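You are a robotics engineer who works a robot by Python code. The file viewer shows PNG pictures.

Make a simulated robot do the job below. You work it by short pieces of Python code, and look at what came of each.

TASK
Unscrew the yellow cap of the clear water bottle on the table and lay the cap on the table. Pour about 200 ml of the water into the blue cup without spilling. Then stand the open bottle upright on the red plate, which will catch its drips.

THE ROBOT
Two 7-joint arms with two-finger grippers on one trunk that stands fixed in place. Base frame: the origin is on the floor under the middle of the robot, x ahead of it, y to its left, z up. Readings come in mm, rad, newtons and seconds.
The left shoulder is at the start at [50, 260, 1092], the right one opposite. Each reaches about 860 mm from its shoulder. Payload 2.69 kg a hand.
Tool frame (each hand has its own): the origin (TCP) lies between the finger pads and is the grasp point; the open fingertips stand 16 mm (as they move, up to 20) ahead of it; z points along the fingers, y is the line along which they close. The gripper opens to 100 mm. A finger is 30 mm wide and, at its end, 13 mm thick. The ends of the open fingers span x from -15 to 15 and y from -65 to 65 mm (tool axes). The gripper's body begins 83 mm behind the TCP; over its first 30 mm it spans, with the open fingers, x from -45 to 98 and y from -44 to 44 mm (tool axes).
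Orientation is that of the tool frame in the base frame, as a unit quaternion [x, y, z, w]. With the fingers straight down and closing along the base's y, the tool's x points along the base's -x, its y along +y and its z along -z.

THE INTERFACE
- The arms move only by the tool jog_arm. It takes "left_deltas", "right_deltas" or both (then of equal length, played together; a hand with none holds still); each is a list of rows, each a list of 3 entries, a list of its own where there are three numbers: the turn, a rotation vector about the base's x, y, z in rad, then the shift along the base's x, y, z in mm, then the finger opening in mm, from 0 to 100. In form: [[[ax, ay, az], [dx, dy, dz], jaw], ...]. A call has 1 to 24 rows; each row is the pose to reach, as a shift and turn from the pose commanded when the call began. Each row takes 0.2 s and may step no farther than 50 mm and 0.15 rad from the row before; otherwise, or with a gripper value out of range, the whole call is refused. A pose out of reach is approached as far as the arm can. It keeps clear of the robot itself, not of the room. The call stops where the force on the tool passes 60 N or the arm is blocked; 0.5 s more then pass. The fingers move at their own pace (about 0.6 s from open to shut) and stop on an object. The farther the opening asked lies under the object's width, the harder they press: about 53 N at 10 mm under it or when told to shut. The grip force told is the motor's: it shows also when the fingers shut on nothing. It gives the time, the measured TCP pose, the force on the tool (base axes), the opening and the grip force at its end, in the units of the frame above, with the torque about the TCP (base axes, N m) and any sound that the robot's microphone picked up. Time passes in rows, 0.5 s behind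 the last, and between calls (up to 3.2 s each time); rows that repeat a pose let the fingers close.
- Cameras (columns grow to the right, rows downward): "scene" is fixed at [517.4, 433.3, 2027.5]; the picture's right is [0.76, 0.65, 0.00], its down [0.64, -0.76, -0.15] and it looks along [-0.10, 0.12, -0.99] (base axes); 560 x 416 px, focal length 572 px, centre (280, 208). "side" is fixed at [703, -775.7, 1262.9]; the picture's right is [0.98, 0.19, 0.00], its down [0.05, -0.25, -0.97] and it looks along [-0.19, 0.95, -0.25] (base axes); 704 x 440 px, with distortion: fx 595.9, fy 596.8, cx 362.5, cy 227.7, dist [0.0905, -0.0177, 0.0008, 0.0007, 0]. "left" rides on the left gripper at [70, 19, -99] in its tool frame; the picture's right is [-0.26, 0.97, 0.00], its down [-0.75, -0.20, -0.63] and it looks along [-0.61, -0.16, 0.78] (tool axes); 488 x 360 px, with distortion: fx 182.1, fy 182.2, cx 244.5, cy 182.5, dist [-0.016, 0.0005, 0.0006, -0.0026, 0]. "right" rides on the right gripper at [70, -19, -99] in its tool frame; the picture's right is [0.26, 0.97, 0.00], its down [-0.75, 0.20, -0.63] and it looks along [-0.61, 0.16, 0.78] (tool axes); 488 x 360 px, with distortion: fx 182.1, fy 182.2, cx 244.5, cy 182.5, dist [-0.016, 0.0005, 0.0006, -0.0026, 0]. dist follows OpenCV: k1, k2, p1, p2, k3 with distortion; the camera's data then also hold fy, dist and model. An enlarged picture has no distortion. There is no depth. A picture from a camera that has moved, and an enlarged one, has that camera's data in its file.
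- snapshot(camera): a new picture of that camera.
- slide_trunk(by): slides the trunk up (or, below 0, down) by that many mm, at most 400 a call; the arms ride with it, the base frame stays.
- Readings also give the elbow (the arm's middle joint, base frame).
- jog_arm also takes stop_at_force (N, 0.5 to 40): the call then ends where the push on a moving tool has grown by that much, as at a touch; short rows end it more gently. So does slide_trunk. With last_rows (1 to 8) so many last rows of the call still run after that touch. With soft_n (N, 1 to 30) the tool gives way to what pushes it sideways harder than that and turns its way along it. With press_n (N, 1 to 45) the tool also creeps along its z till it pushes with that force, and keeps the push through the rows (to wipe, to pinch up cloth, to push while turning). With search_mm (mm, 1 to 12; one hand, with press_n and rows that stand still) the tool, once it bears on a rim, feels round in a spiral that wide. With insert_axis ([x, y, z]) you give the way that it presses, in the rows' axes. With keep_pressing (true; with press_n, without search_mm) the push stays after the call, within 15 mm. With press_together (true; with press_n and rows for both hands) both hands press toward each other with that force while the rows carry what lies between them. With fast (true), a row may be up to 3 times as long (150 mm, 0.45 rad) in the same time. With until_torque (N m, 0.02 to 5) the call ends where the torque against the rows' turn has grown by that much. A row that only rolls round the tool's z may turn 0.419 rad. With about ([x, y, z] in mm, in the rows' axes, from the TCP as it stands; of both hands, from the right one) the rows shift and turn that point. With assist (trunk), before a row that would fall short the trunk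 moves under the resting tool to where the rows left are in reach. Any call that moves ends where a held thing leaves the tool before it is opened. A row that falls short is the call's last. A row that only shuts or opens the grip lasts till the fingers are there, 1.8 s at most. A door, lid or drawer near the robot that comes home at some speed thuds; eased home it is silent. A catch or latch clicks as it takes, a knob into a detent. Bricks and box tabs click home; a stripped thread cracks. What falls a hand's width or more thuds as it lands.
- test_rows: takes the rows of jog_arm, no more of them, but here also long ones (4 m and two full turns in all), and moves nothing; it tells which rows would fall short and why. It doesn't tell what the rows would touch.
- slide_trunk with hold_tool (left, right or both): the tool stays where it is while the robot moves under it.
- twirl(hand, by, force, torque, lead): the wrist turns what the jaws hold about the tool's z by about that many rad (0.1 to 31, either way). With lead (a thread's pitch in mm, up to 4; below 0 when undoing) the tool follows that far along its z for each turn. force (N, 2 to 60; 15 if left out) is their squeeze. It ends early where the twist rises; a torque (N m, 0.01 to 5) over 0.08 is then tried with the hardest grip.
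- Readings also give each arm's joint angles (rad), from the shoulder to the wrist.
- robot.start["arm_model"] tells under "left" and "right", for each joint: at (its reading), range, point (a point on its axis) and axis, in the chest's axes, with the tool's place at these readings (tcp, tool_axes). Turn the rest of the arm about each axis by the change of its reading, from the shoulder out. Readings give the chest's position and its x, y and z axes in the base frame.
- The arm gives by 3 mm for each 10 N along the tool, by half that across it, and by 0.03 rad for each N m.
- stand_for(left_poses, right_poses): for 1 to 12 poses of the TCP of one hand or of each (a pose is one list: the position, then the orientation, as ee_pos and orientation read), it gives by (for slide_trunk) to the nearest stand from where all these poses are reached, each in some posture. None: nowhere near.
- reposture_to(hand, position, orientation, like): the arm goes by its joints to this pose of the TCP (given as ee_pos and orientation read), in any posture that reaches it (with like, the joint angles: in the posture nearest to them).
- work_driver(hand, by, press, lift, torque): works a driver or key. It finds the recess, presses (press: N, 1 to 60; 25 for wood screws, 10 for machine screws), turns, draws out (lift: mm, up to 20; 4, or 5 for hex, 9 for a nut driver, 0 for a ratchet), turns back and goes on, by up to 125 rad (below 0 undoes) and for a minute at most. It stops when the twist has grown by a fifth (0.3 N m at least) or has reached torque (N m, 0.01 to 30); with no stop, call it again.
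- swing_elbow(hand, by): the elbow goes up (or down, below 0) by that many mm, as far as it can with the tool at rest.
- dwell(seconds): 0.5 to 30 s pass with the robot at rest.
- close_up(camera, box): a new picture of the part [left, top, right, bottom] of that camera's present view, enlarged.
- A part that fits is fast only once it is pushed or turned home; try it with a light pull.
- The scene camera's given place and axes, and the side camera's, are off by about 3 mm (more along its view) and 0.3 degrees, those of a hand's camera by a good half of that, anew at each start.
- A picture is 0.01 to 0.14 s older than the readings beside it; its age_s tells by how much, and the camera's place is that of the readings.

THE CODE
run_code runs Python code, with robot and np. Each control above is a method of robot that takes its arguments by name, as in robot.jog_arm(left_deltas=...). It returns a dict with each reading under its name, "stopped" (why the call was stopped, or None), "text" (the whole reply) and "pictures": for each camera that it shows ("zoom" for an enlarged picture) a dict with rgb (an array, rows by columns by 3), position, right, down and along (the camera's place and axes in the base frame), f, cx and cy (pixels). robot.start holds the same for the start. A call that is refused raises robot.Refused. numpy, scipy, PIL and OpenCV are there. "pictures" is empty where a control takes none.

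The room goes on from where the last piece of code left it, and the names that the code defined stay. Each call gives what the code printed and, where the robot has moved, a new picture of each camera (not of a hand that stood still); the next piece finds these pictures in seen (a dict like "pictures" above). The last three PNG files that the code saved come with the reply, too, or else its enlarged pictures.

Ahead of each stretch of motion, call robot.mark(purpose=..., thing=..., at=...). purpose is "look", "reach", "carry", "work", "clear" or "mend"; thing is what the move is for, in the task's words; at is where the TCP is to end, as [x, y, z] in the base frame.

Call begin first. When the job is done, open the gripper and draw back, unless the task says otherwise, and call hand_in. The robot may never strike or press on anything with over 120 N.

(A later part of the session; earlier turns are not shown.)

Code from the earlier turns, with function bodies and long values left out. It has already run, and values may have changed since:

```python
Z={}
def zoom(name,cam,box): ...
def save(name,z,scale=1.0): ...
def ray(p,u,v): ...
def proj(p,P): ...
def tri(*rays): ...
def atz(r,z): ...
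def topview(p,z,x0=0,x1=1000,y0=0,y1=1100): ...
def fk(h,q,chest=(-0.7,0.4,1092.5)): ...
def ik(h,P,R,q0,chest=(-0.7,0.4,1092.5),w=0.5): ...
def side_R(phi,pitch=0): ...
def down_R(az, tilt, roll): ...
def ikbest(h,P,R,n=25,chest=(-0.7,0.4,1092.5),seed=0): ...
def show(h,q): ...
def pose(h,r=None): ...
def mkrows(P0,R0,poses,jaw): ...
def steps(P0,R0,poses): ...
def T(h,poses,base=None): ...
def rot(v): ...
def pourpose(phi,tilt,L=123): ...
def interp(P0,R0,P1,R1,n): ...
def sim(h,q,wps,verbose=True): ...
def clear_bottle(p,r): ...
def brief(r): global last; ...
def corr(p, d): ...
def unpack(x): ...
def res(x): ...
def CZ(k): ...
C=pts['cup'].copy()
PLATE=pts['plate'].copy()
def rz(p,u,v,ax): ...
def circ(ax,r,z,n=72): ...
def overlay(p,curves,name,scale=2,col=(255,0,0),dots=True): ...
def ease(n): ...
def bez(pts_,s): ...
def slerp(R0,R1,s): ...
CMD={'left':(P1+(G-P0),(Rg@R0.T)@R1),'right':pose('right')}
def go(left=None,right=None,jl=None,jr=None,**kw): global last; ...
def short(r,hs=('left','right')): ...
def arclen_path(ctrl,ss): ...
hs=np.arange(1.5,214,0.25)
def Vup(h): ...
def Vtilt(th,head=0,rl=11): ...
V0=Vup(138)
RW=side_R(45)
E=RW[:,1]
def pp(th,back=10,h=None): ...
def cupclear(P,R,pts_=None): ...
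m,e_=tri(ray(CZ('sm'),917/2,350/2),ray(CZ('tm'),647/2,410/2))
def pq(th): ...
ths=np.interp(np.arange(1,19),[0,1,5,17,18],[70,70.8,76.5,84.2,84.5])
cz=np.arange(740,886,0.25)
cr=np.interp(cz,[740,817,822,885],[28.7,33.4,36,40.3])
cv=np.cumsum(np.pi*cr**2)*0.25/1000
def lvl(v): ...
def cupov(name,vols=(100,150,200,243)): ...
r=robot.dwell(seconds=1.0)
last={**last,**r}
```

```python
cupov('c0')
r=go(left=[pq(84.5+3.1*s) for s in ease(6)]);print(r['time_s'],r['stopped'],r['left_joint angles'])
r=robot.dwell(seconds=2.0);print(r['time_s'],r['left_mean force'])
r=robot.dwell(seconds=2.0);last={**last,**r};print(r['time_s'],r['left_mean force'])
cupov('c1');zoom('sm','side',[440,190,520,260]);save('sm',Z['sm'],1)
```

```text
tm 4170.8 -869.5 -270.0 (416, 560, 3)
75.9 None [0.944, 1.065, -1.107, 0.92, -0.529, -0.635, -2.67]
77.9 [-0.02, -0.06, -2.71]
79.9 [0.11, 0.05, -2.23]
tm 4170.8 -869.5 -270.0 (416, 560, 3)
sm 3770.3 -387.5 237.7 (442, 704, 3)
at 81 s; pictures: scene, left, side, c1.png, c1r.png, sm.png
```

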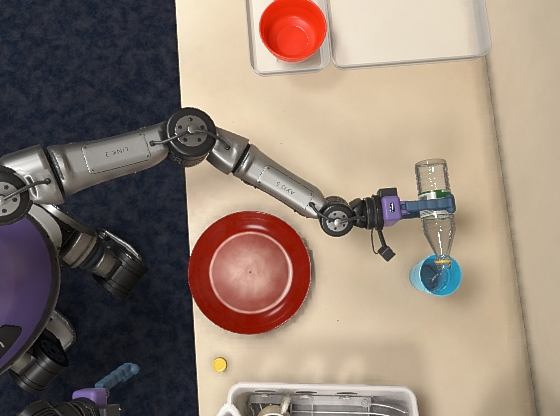

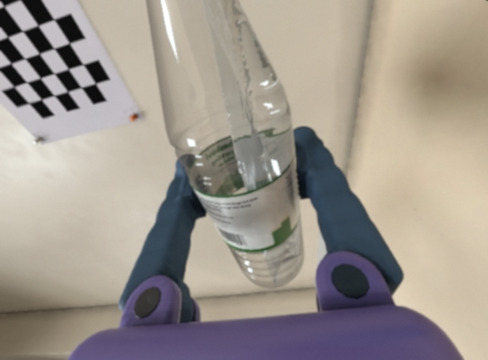

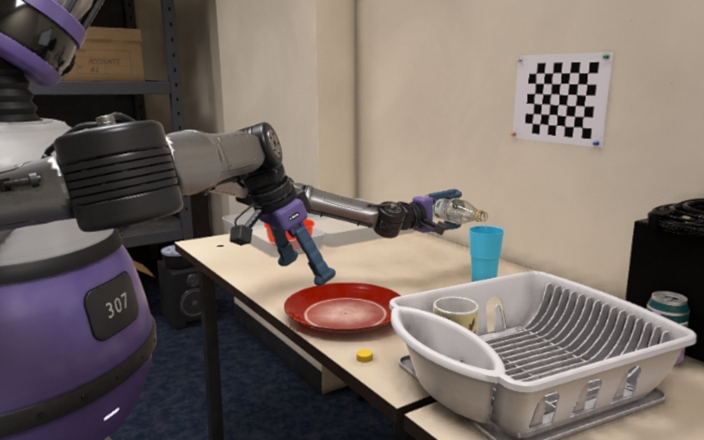

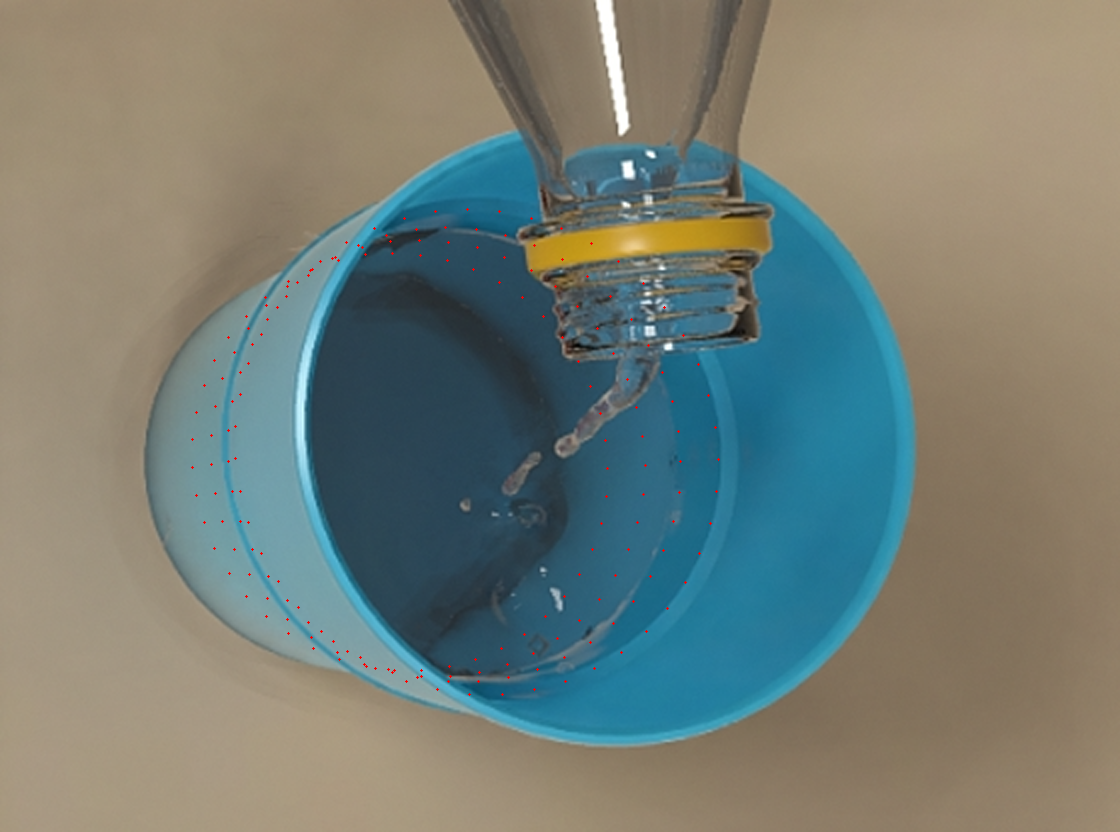

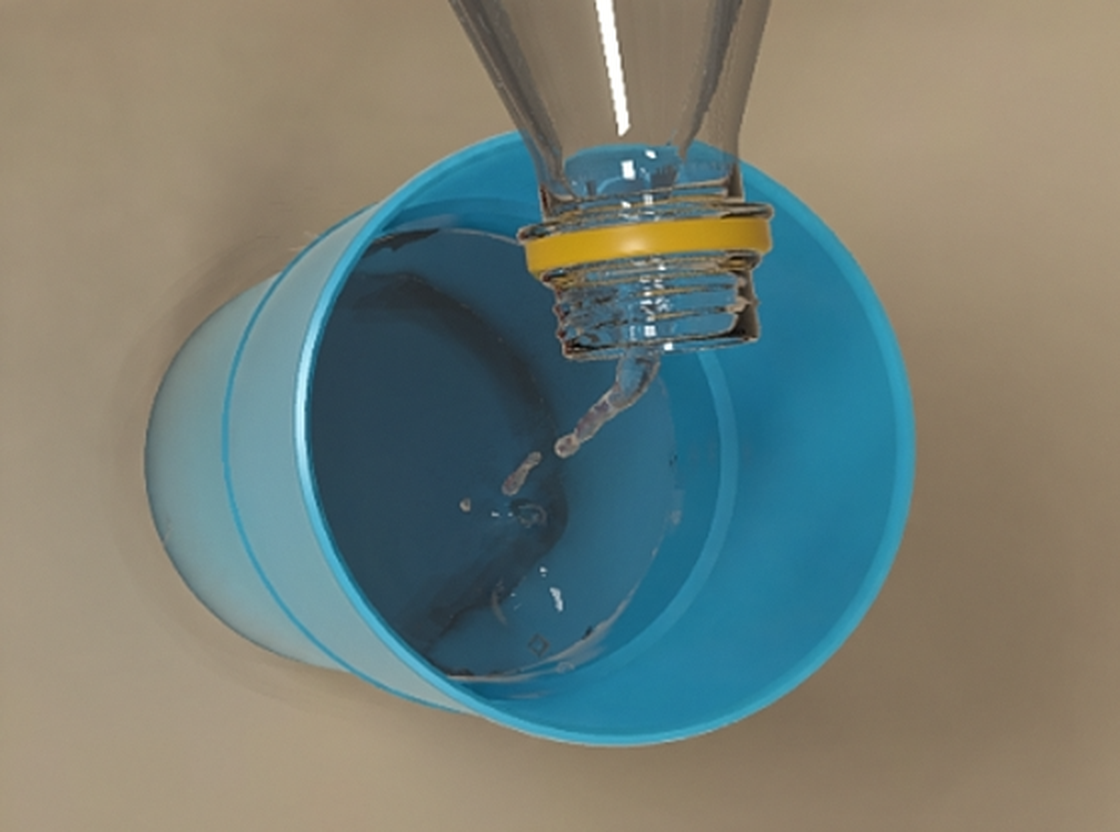

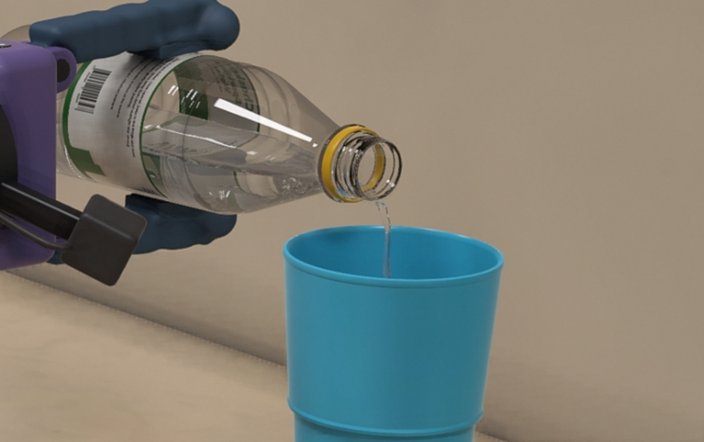

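```python
n=18;ss=ease(n);ps=[]
P70b=pq(70)[0];Wb=np.array([618,742,885.])
for s in ss:
    th=87.6*(1-s)
    if th>=70: ps.append(pq(th))
    else:
        u=1-th/70;ps.append((P70b+(Wb-P70b)*u*u+[0,0,8*np.sin(np.pi*u)],RW@rot([0,0,np.radians(th)])))
d,a=steps(*CMD['left'],ps);print(d.max(),a.max(),[round(cupclear(*p)) for p in ps])
robot.mark(purpose='work',thing='pour water into the blue cup',at=Wb.tolist())
r=go(left=ps);short(r,['left'])
r=robot.dwell(seconds=3.0);last={**last,**r};print(r['time_s'],r['left_mean force'])
cupov('c1');zoom('sm','side',[420,165,510,270]);
Pc,Rc=CMD['left'];ax=Pc+Rc@[0,0,-4.3]
cur=[circ(ax,31,Pc[2]-95+np.interp(V0-v,[Vup(h) for h in hs[::8]],hs[::8])) for v in(0,180,200,220)]
overlay(CZ('sm'),cur,'sm')
```

```text
9.560907995453407 0.1268847183774975 [14, 14, 13, 12, 9, 16, 24, 31, 36, 39, 37, 37, 37, 38, 40, 42, 42, 42]
stopped: None
time_s: 84.5
left_ee_pos: [618.3, 742.0, 885.7]
left_orientation: [0.651, 0.267, 0.657, -0.271]
left_ft_force: [-0.3, -0.2, -2.0]
left_moment: [0.02, -0.03, 0.01]
left_gripper_width: 59.1
left_grip_force: 31.4
left_joint angles: [0.6, 1.031, -0.66, 1.072, -0.663, -0.67, -1.244]
left_elbow: [165.3, 534.7, 951.5]
left joints allow a turn about the tool's z of: [2.094, -6.283]
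chest position: [-0.2, 0.3, 1093.3]
87.5 [0.19, 0.05, -2.27]
tm 4170.8 -869.5 -270.0 (416, 560, 3)
sm 2513.6 -78.3 263.6 (442, 704, 3)
at 88 s; pictures: scene, left, side, c1.png, c1r.png, sm.png
```

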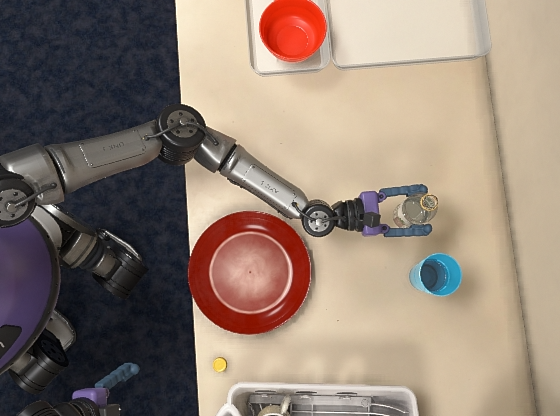

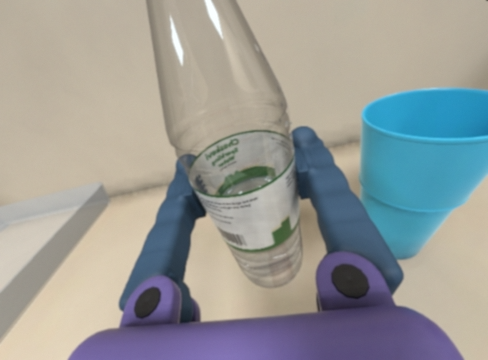

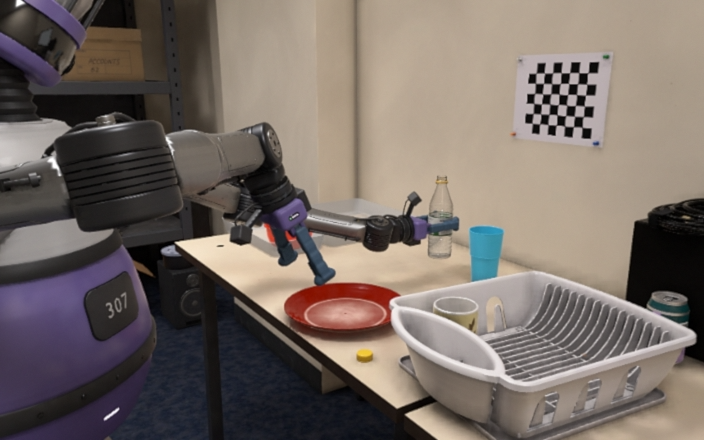

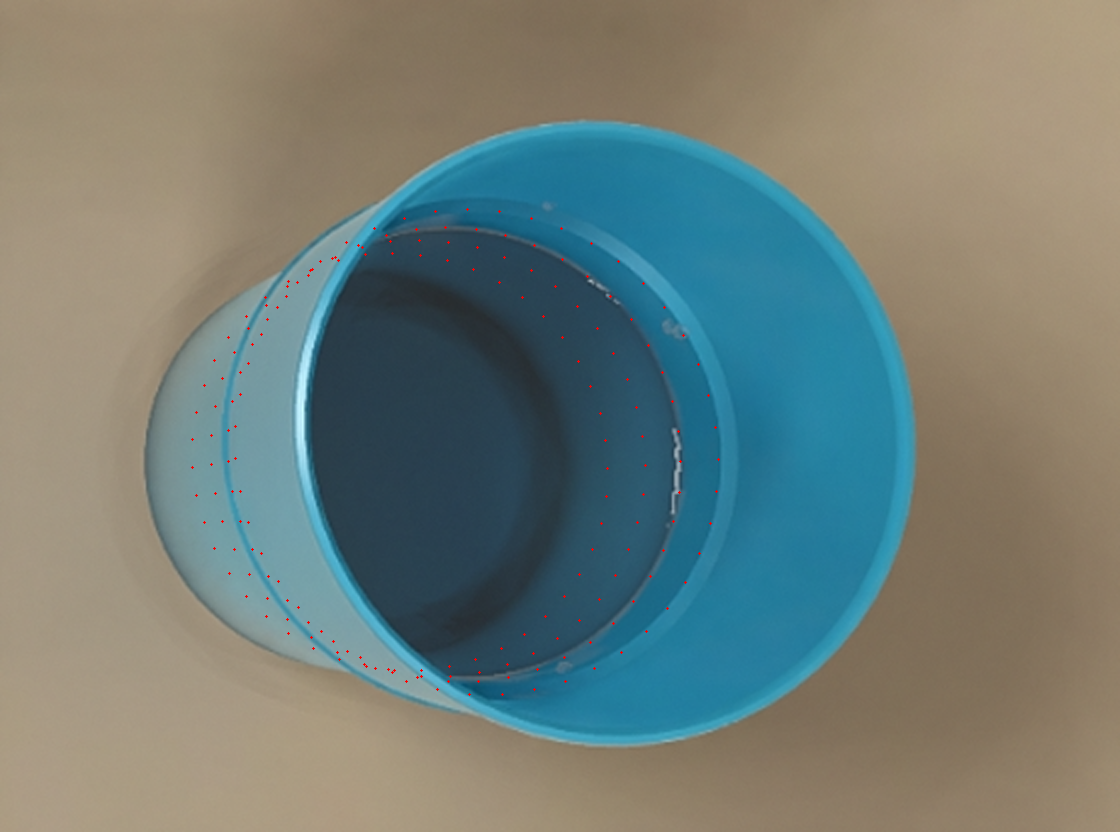

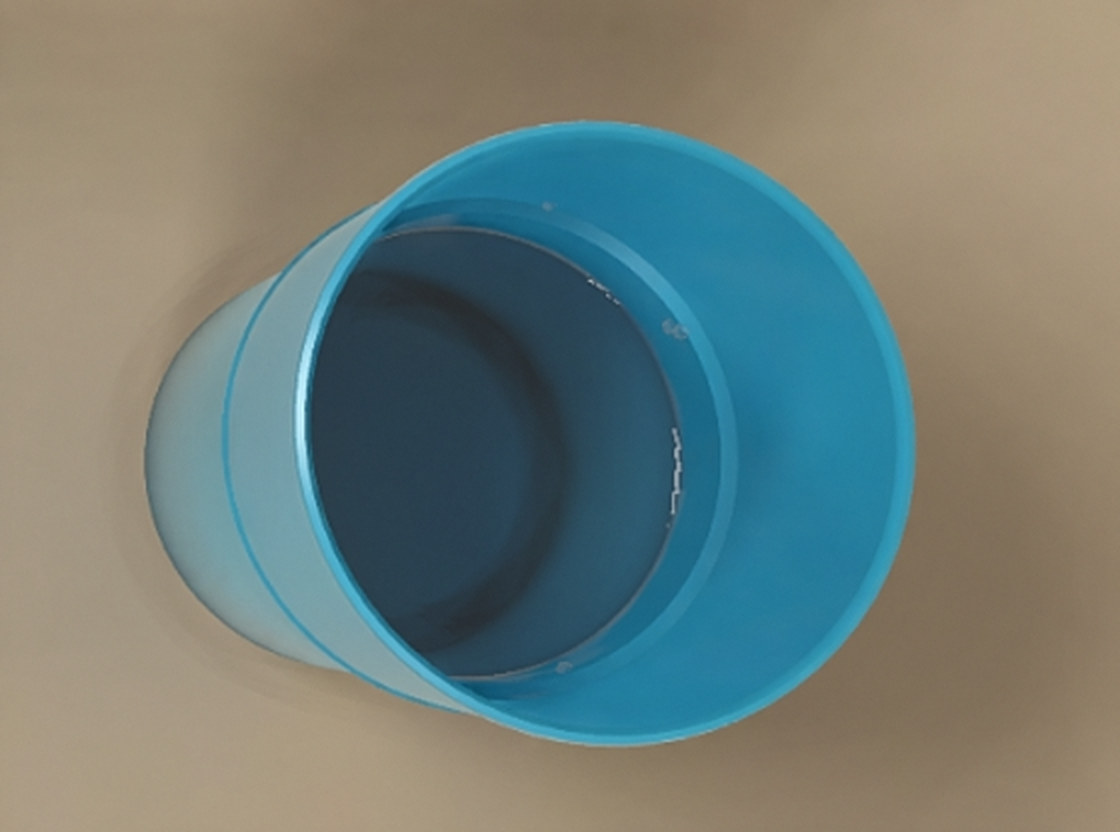

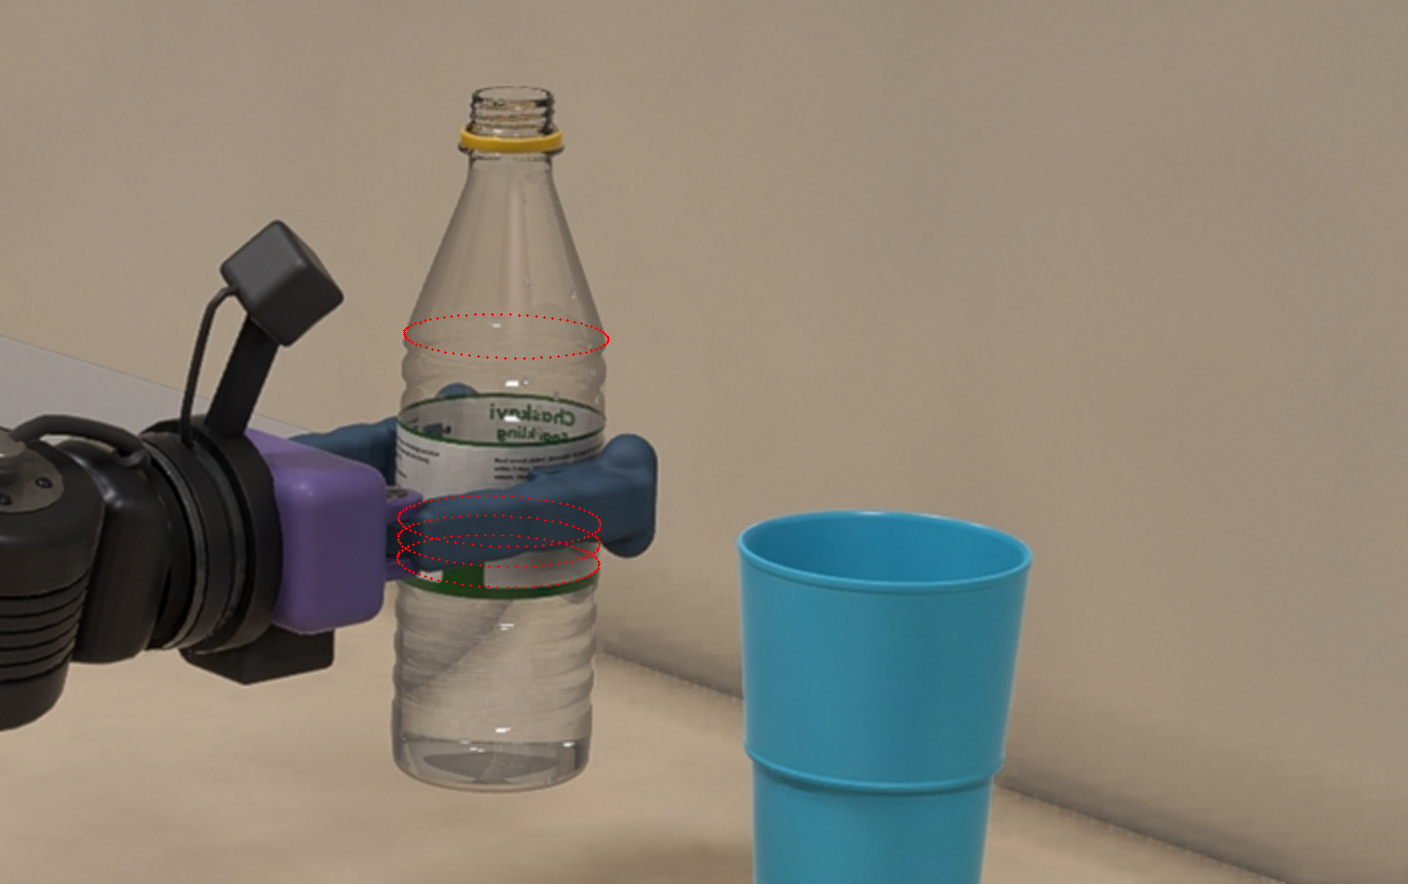

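```python
Pc,Rc=CMD['left'];RP=side_R(10);PP=np.r_[PLATE[:2],0]+4*RP[:,2]+[0,0,742+95]
ss=ease(17);pl=arclen_path([Pc,[530,600,888],PP+[0,0,75],PP+[0,0,9]],ss)
ps=[(p,side_R(45-35*min(1,s/0.97))) for p,s in zip(pl,ss)]
print([(round(np.hypot(*(p[:2]-PLATE[:2]))),round(p[2]-95)) for p,_ in ps],steps(Pc,Rc,ps)[0].max())
t=T('left',ps+[(PP,RP),(PP-85*RP[:,2]+[0,0,15],RP),(PP-110*RP[:,2]+[0,0,80],RP)],CMD['left']);print(t)
if 'every row' in t:
    robot.mark(purpose='carry',thing='open bottle',at=PP.tolist())
    r=go(left=ps);print(r['stopped'],r['left_ee_pos'],r['left_ft_force'])
    r=go(left=[(PP+[0,0,z],RP) for z in(6.5,4.5,3,1.5,0,-1.5,-3,-4.5,-6)],stop_at_force=2.5);short(r,['left'])
    zoom('sp2','side',[290,200,400,340]);save('sp2',Z['sp2'],2)
```

```text
[(362, 790), (351, 790), (334, 791), (312, 792), (286, 793), (257, 794), (225, 795), (192, 796), (158, 797), (125, 796), (93, 795), (64, 792), (38, 786), (18, 777), (7, 765), (4, 755), (4, 751)] 33.728978236112646
left hand would fall short: row 20 (row 20: joint 4 at its end (1 is at the shoulder); short by 21.0 mm and 0.0 rad; the last pose is in reach with the trunk moved by 50.0 mm; with assist the robot looks for a place from which the rows are in reach)
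at 88 s; pictures: scene, side
```

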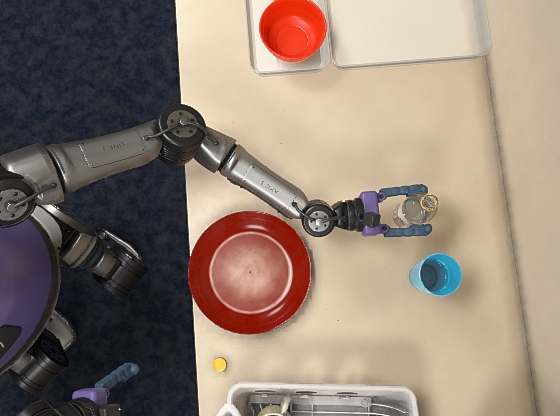

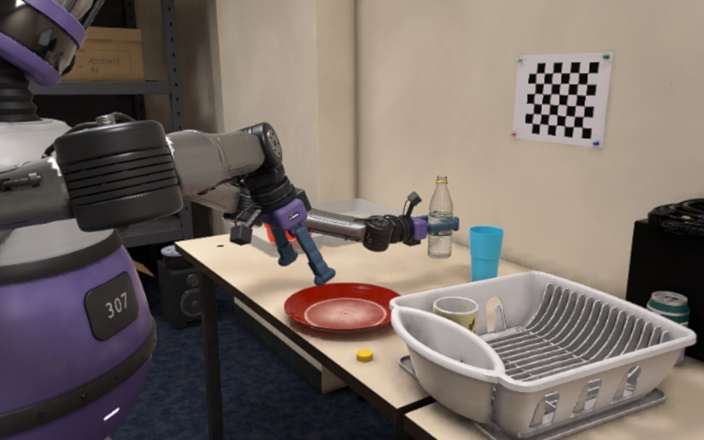

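```python
Pc,Rc=CMD['left'];RP=side_R(0);PP=np.r_[PLATE[:2],0]+4*RP[:,2]+[0,0,742+95]
ss=ease(17);pl=arclen_path([Pc,[530,600,888],PP+[0,0,75],PP+[0,0,9]],ss)
ps=[(p,side_R(45-45*min(1,s/0.97))) for p,s in zip(pl,ss)]
t=T('left',ps+[(PP,RP),(PP-70*RP[:,2]+[0,0,5],RP),(PP-125*RP[:,2]+[0,15,20],RP)],CMD['left']);print(t)
if 'every row' in t:
    robot.mark(purpose='carry',thing='open bottle',at=PP.tolist())
    r=go(left=ps);print(r['stopped'],r['left_ee_pos'],r['left_ft_force'])
    r=go(left=[(PP+[0,0,z],RP) for z in(6.5,4.5,3,1.5,0,-1.5,-3,-4.5,-6)],stop_at_force=2.5);short(r,['left'])
    zoom('sp2','side',[290,200,400,340]);save('sp2',Z['sp2'],2)
```

```text
every row is in reach
None [435.3, 428.3, 848.6] [-0.3, -0.2, -2.8]
stopped: stopped in row 8 (left hand): the force on the tool changed by as much as was asked; the commanded pose now lies on the row's line, as far along as the tool got
time_s: 93.3
left_ee_pos: [433.6, 427.2, 836.7]
left_orientation: [0.705, 0.001, 0.709, -0.001]
left_ft_force: [-0.4, 0.6, 0.2]
left_moment: [0.0, 0.02, -0.05]
left_gripper_width: 59.1
left_grip_force: 31.3
left_joint angles: [-0.089, 1.508, -0.852, 2.114, -1.218, -1.044, -0.7]
left_elbow: [62.4, 589.7, 1058.1]
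left joints allow a turn about the tool's z of: [2.269, -3.665]
chest position: [-0.4, 0.1, 1093.3]
stopped in row 8 (left hand): the force on the tool changed by as much as was asked; the commanded pose now lies on the row's line, as far along as the tool got
sp2 1888.5 407.2 87.4 (442, 704, 3)
at 93 s; pictures: scene, left, side, sp2.png
```

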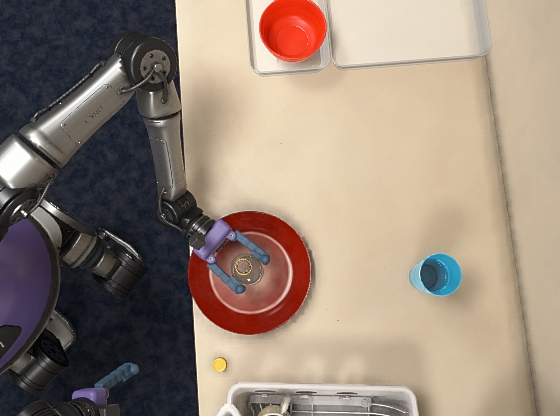

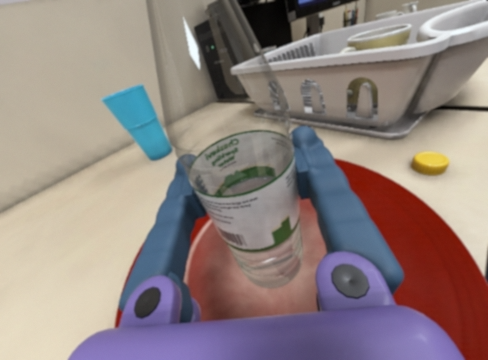

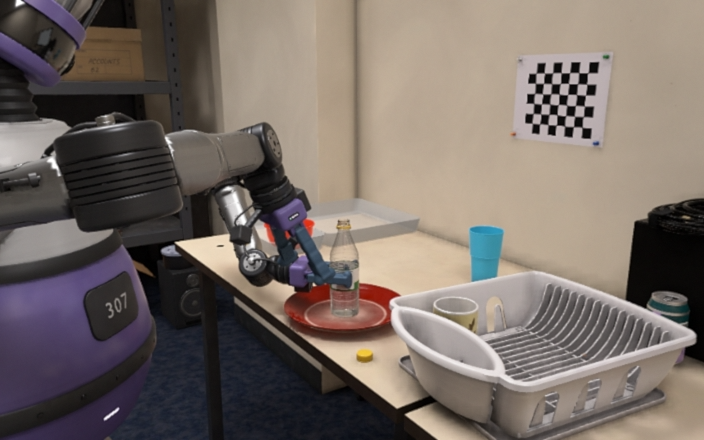

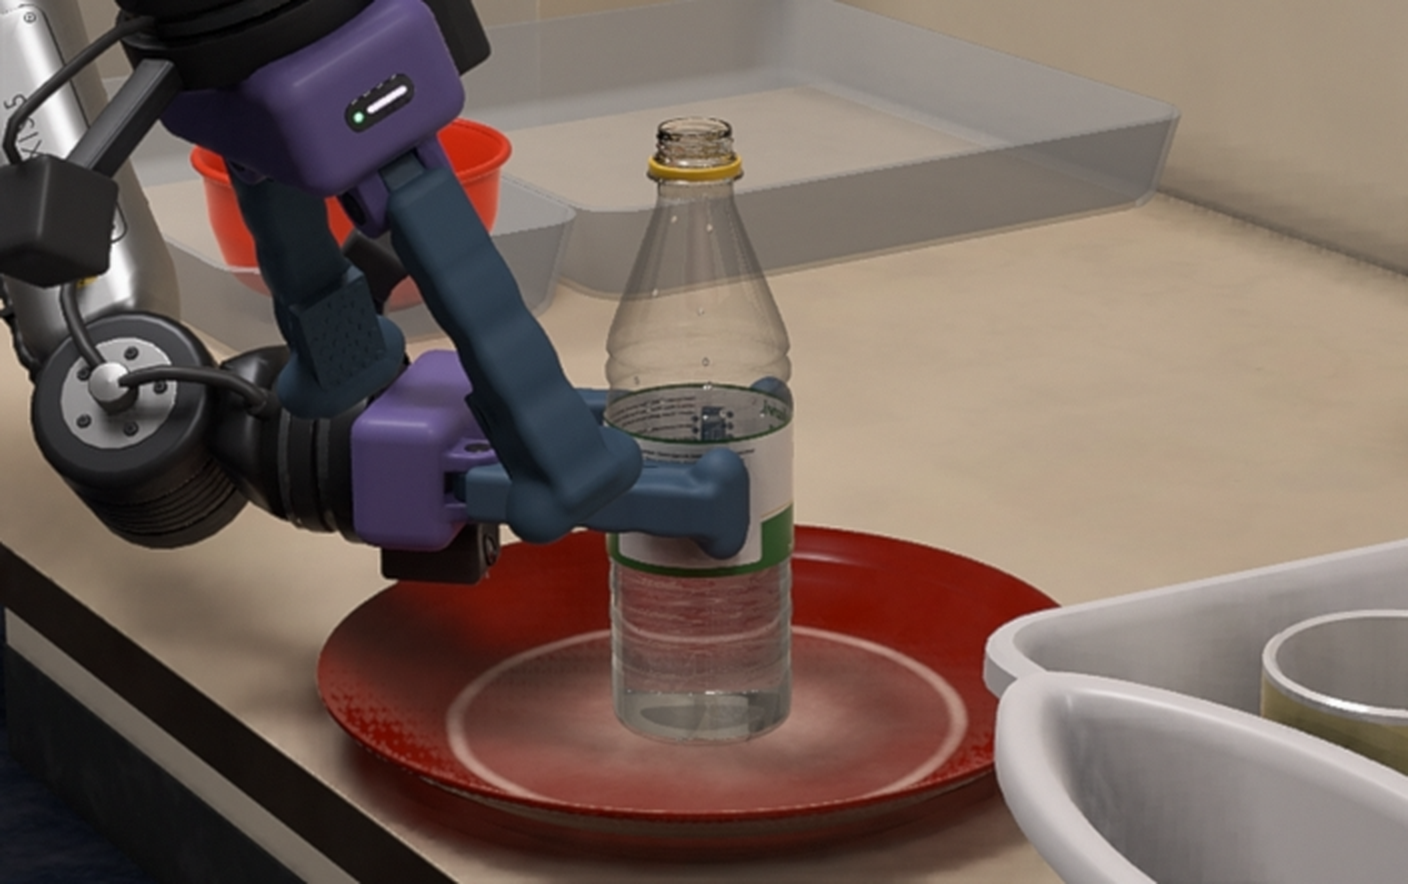

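```python
Pc,Rc=CMD['left'];Pend=Pc-135*Rc[:,2]+[0,15,20]
ps=[(Pc,Rc)]*4+[(bez([Pc,Pc-70*Rc[:,2],Pc-100*Rc[:,2]+[0,0,5],Pend],s),Rc) for s in ease(9)]
t=T('left',ps,CMD['left']);print(t)
if 'every row' in t:
    robot.mark(purpose='clear',thing='open bottle',at=Pend.tolist())
    r=go(left=ps,jl=[64,76,92,100]+[100]*9);short(r)
    zoom('sp2','side',[280,200,520,380]);save('sp2',Z['sp2'],2)
    zoom('tf','scene',[180,150,490,390]);save('tf',Z['tf'],2)
    zoom('tf2','scene',[375,200,500,320]);save('tf2',Z['tf2'],2)
```

```text
every row is in reach
stopped: None
time_s: 97.5
left_ee_pos: [300.8, 441.4, 856.4]
left_orientation: [0.705, -0.002, 0.709, 0.003]
left_ft_force: [-0.2, 0.3, -0.1]
left_moment: [0.0, -0.02, 0.0]
left_gripper_width: 99.6
left_grip_force: 0.1
left_joint angles: [-0.309, 1.789, -1.14, 2.297, -1.443, -1.52, -0.522]
left_elbow: [74.9, 585.5, 1140.7]
right_ee_pos: [433.1, 109.2, 962.9]
right_orientation: [-0.384, 0.902, 0.076, 0.184]
right_ft_force: [-0.6, -0.2, -0.2]
right_moment: [0.0, 0.02, 0.02]
right_gripper_width: 99.8
right_grip_force: 0.1
right_joint angles: [1.796, 0.082, -1.621, 1.71, -1.66, 1.244, -2.271]
right_elbow: [371.7, -267.0, 1167.3]
left joints allow a turn about the tool's z of: [2.443, -3.491]
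chest position: [-0.4, 0.1, 1093.3]
sp2 1473.0 260.4 68.2 (442, 704, 3)
tf 990.6 184.7 100.5 (416, 560, 3)
tf2 1981.1 -266.0 27.7 (416, 560, 3)
at 98 s; pictures: scene, left, side, sp2.png, tf.png, tf2.png
```

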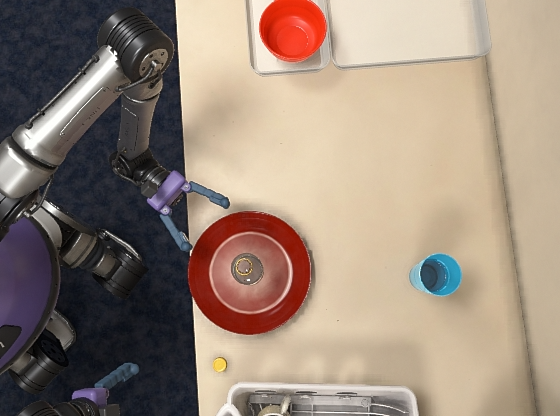

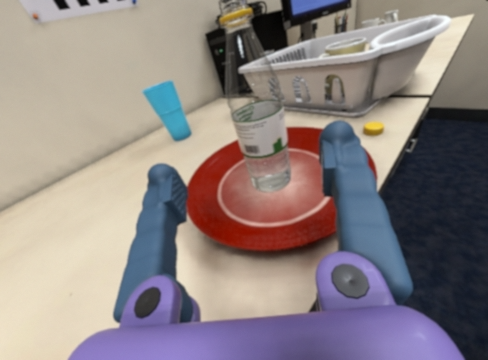

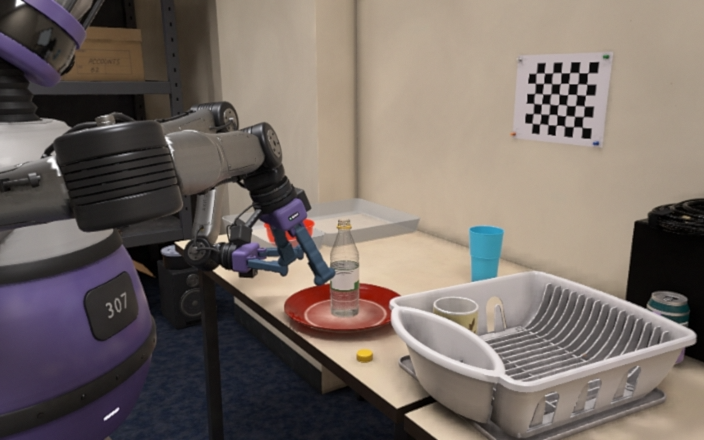

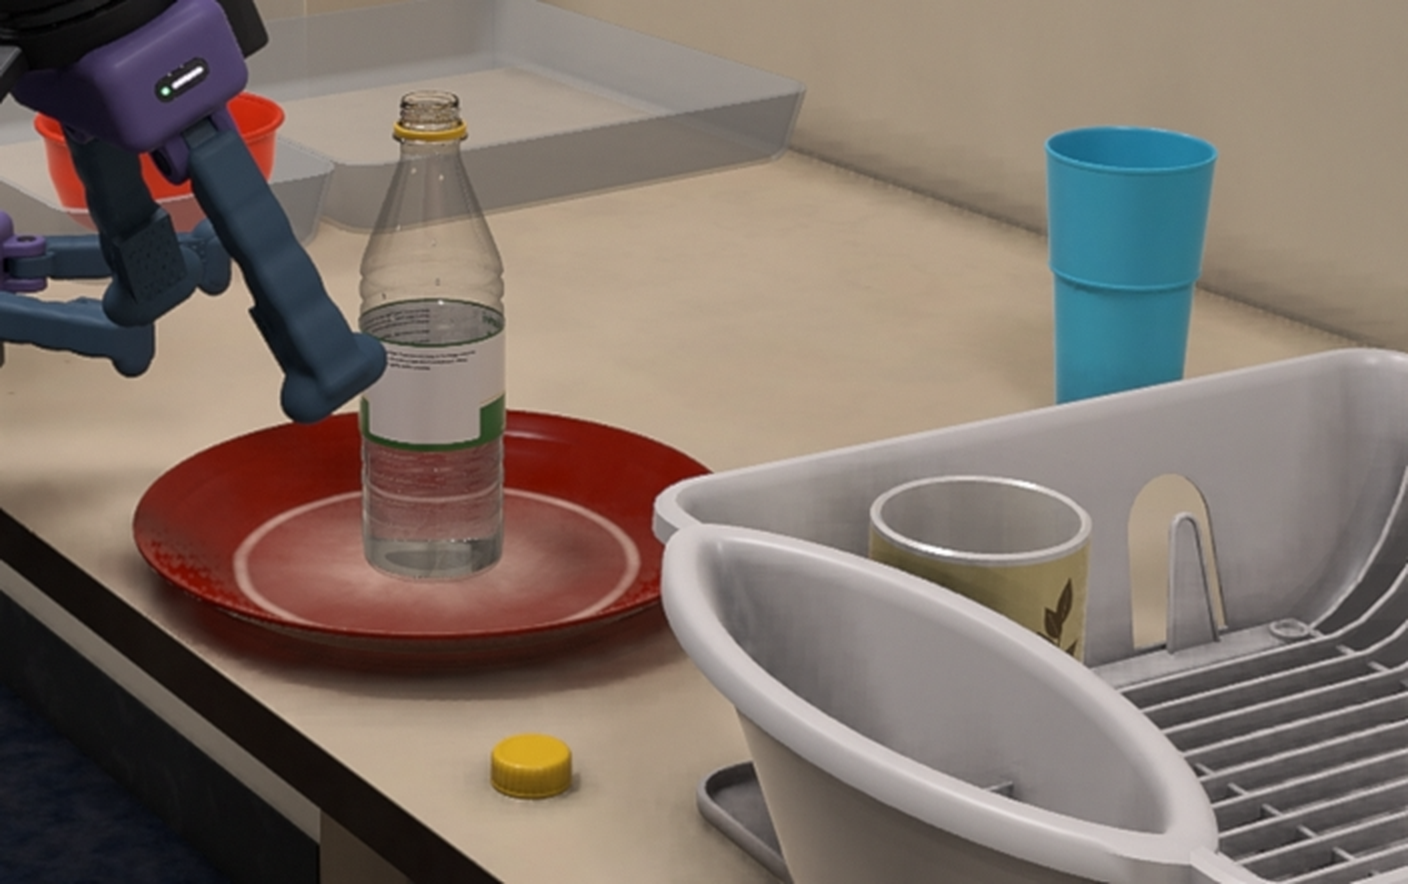

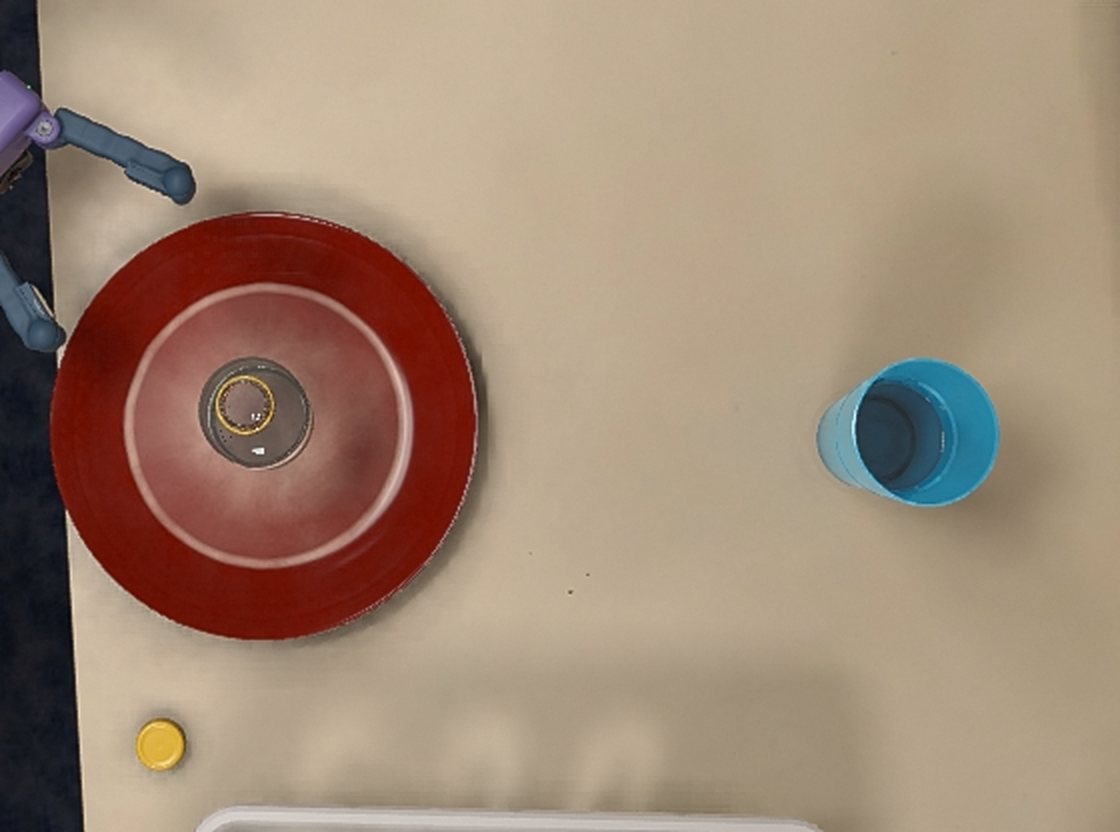

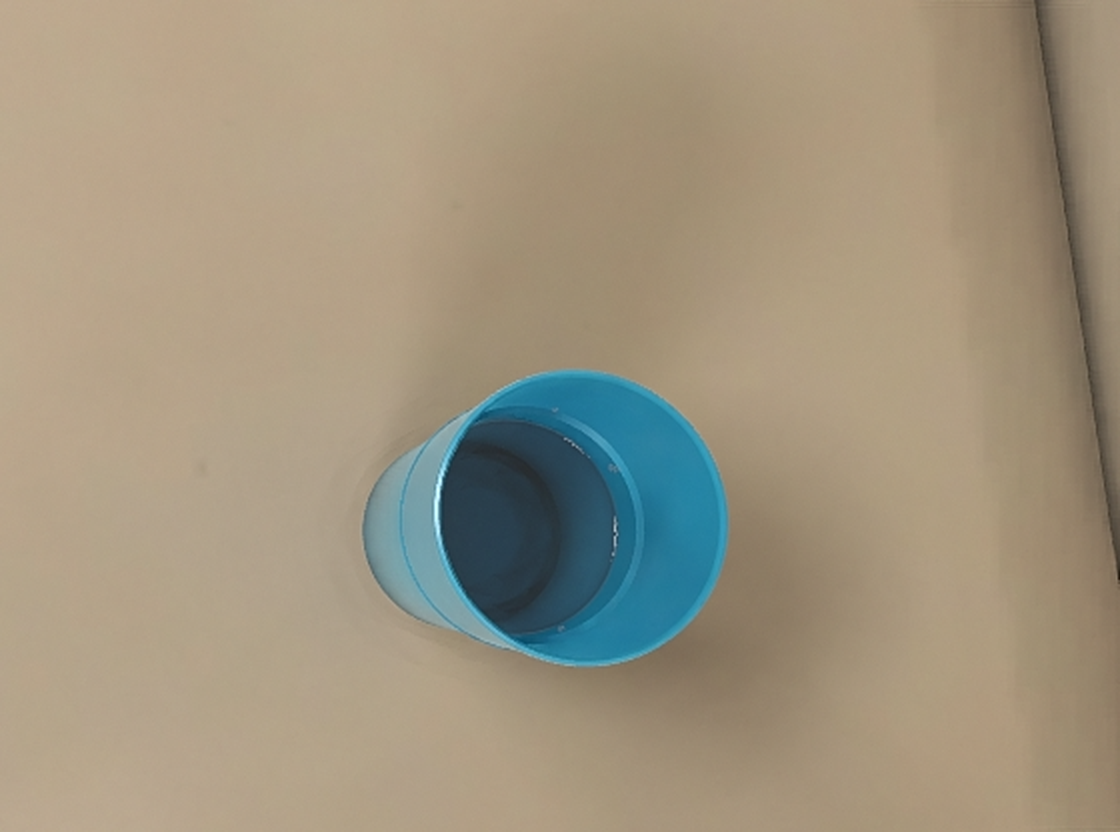

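Request:
hand_in()

```text
Handed in.
```

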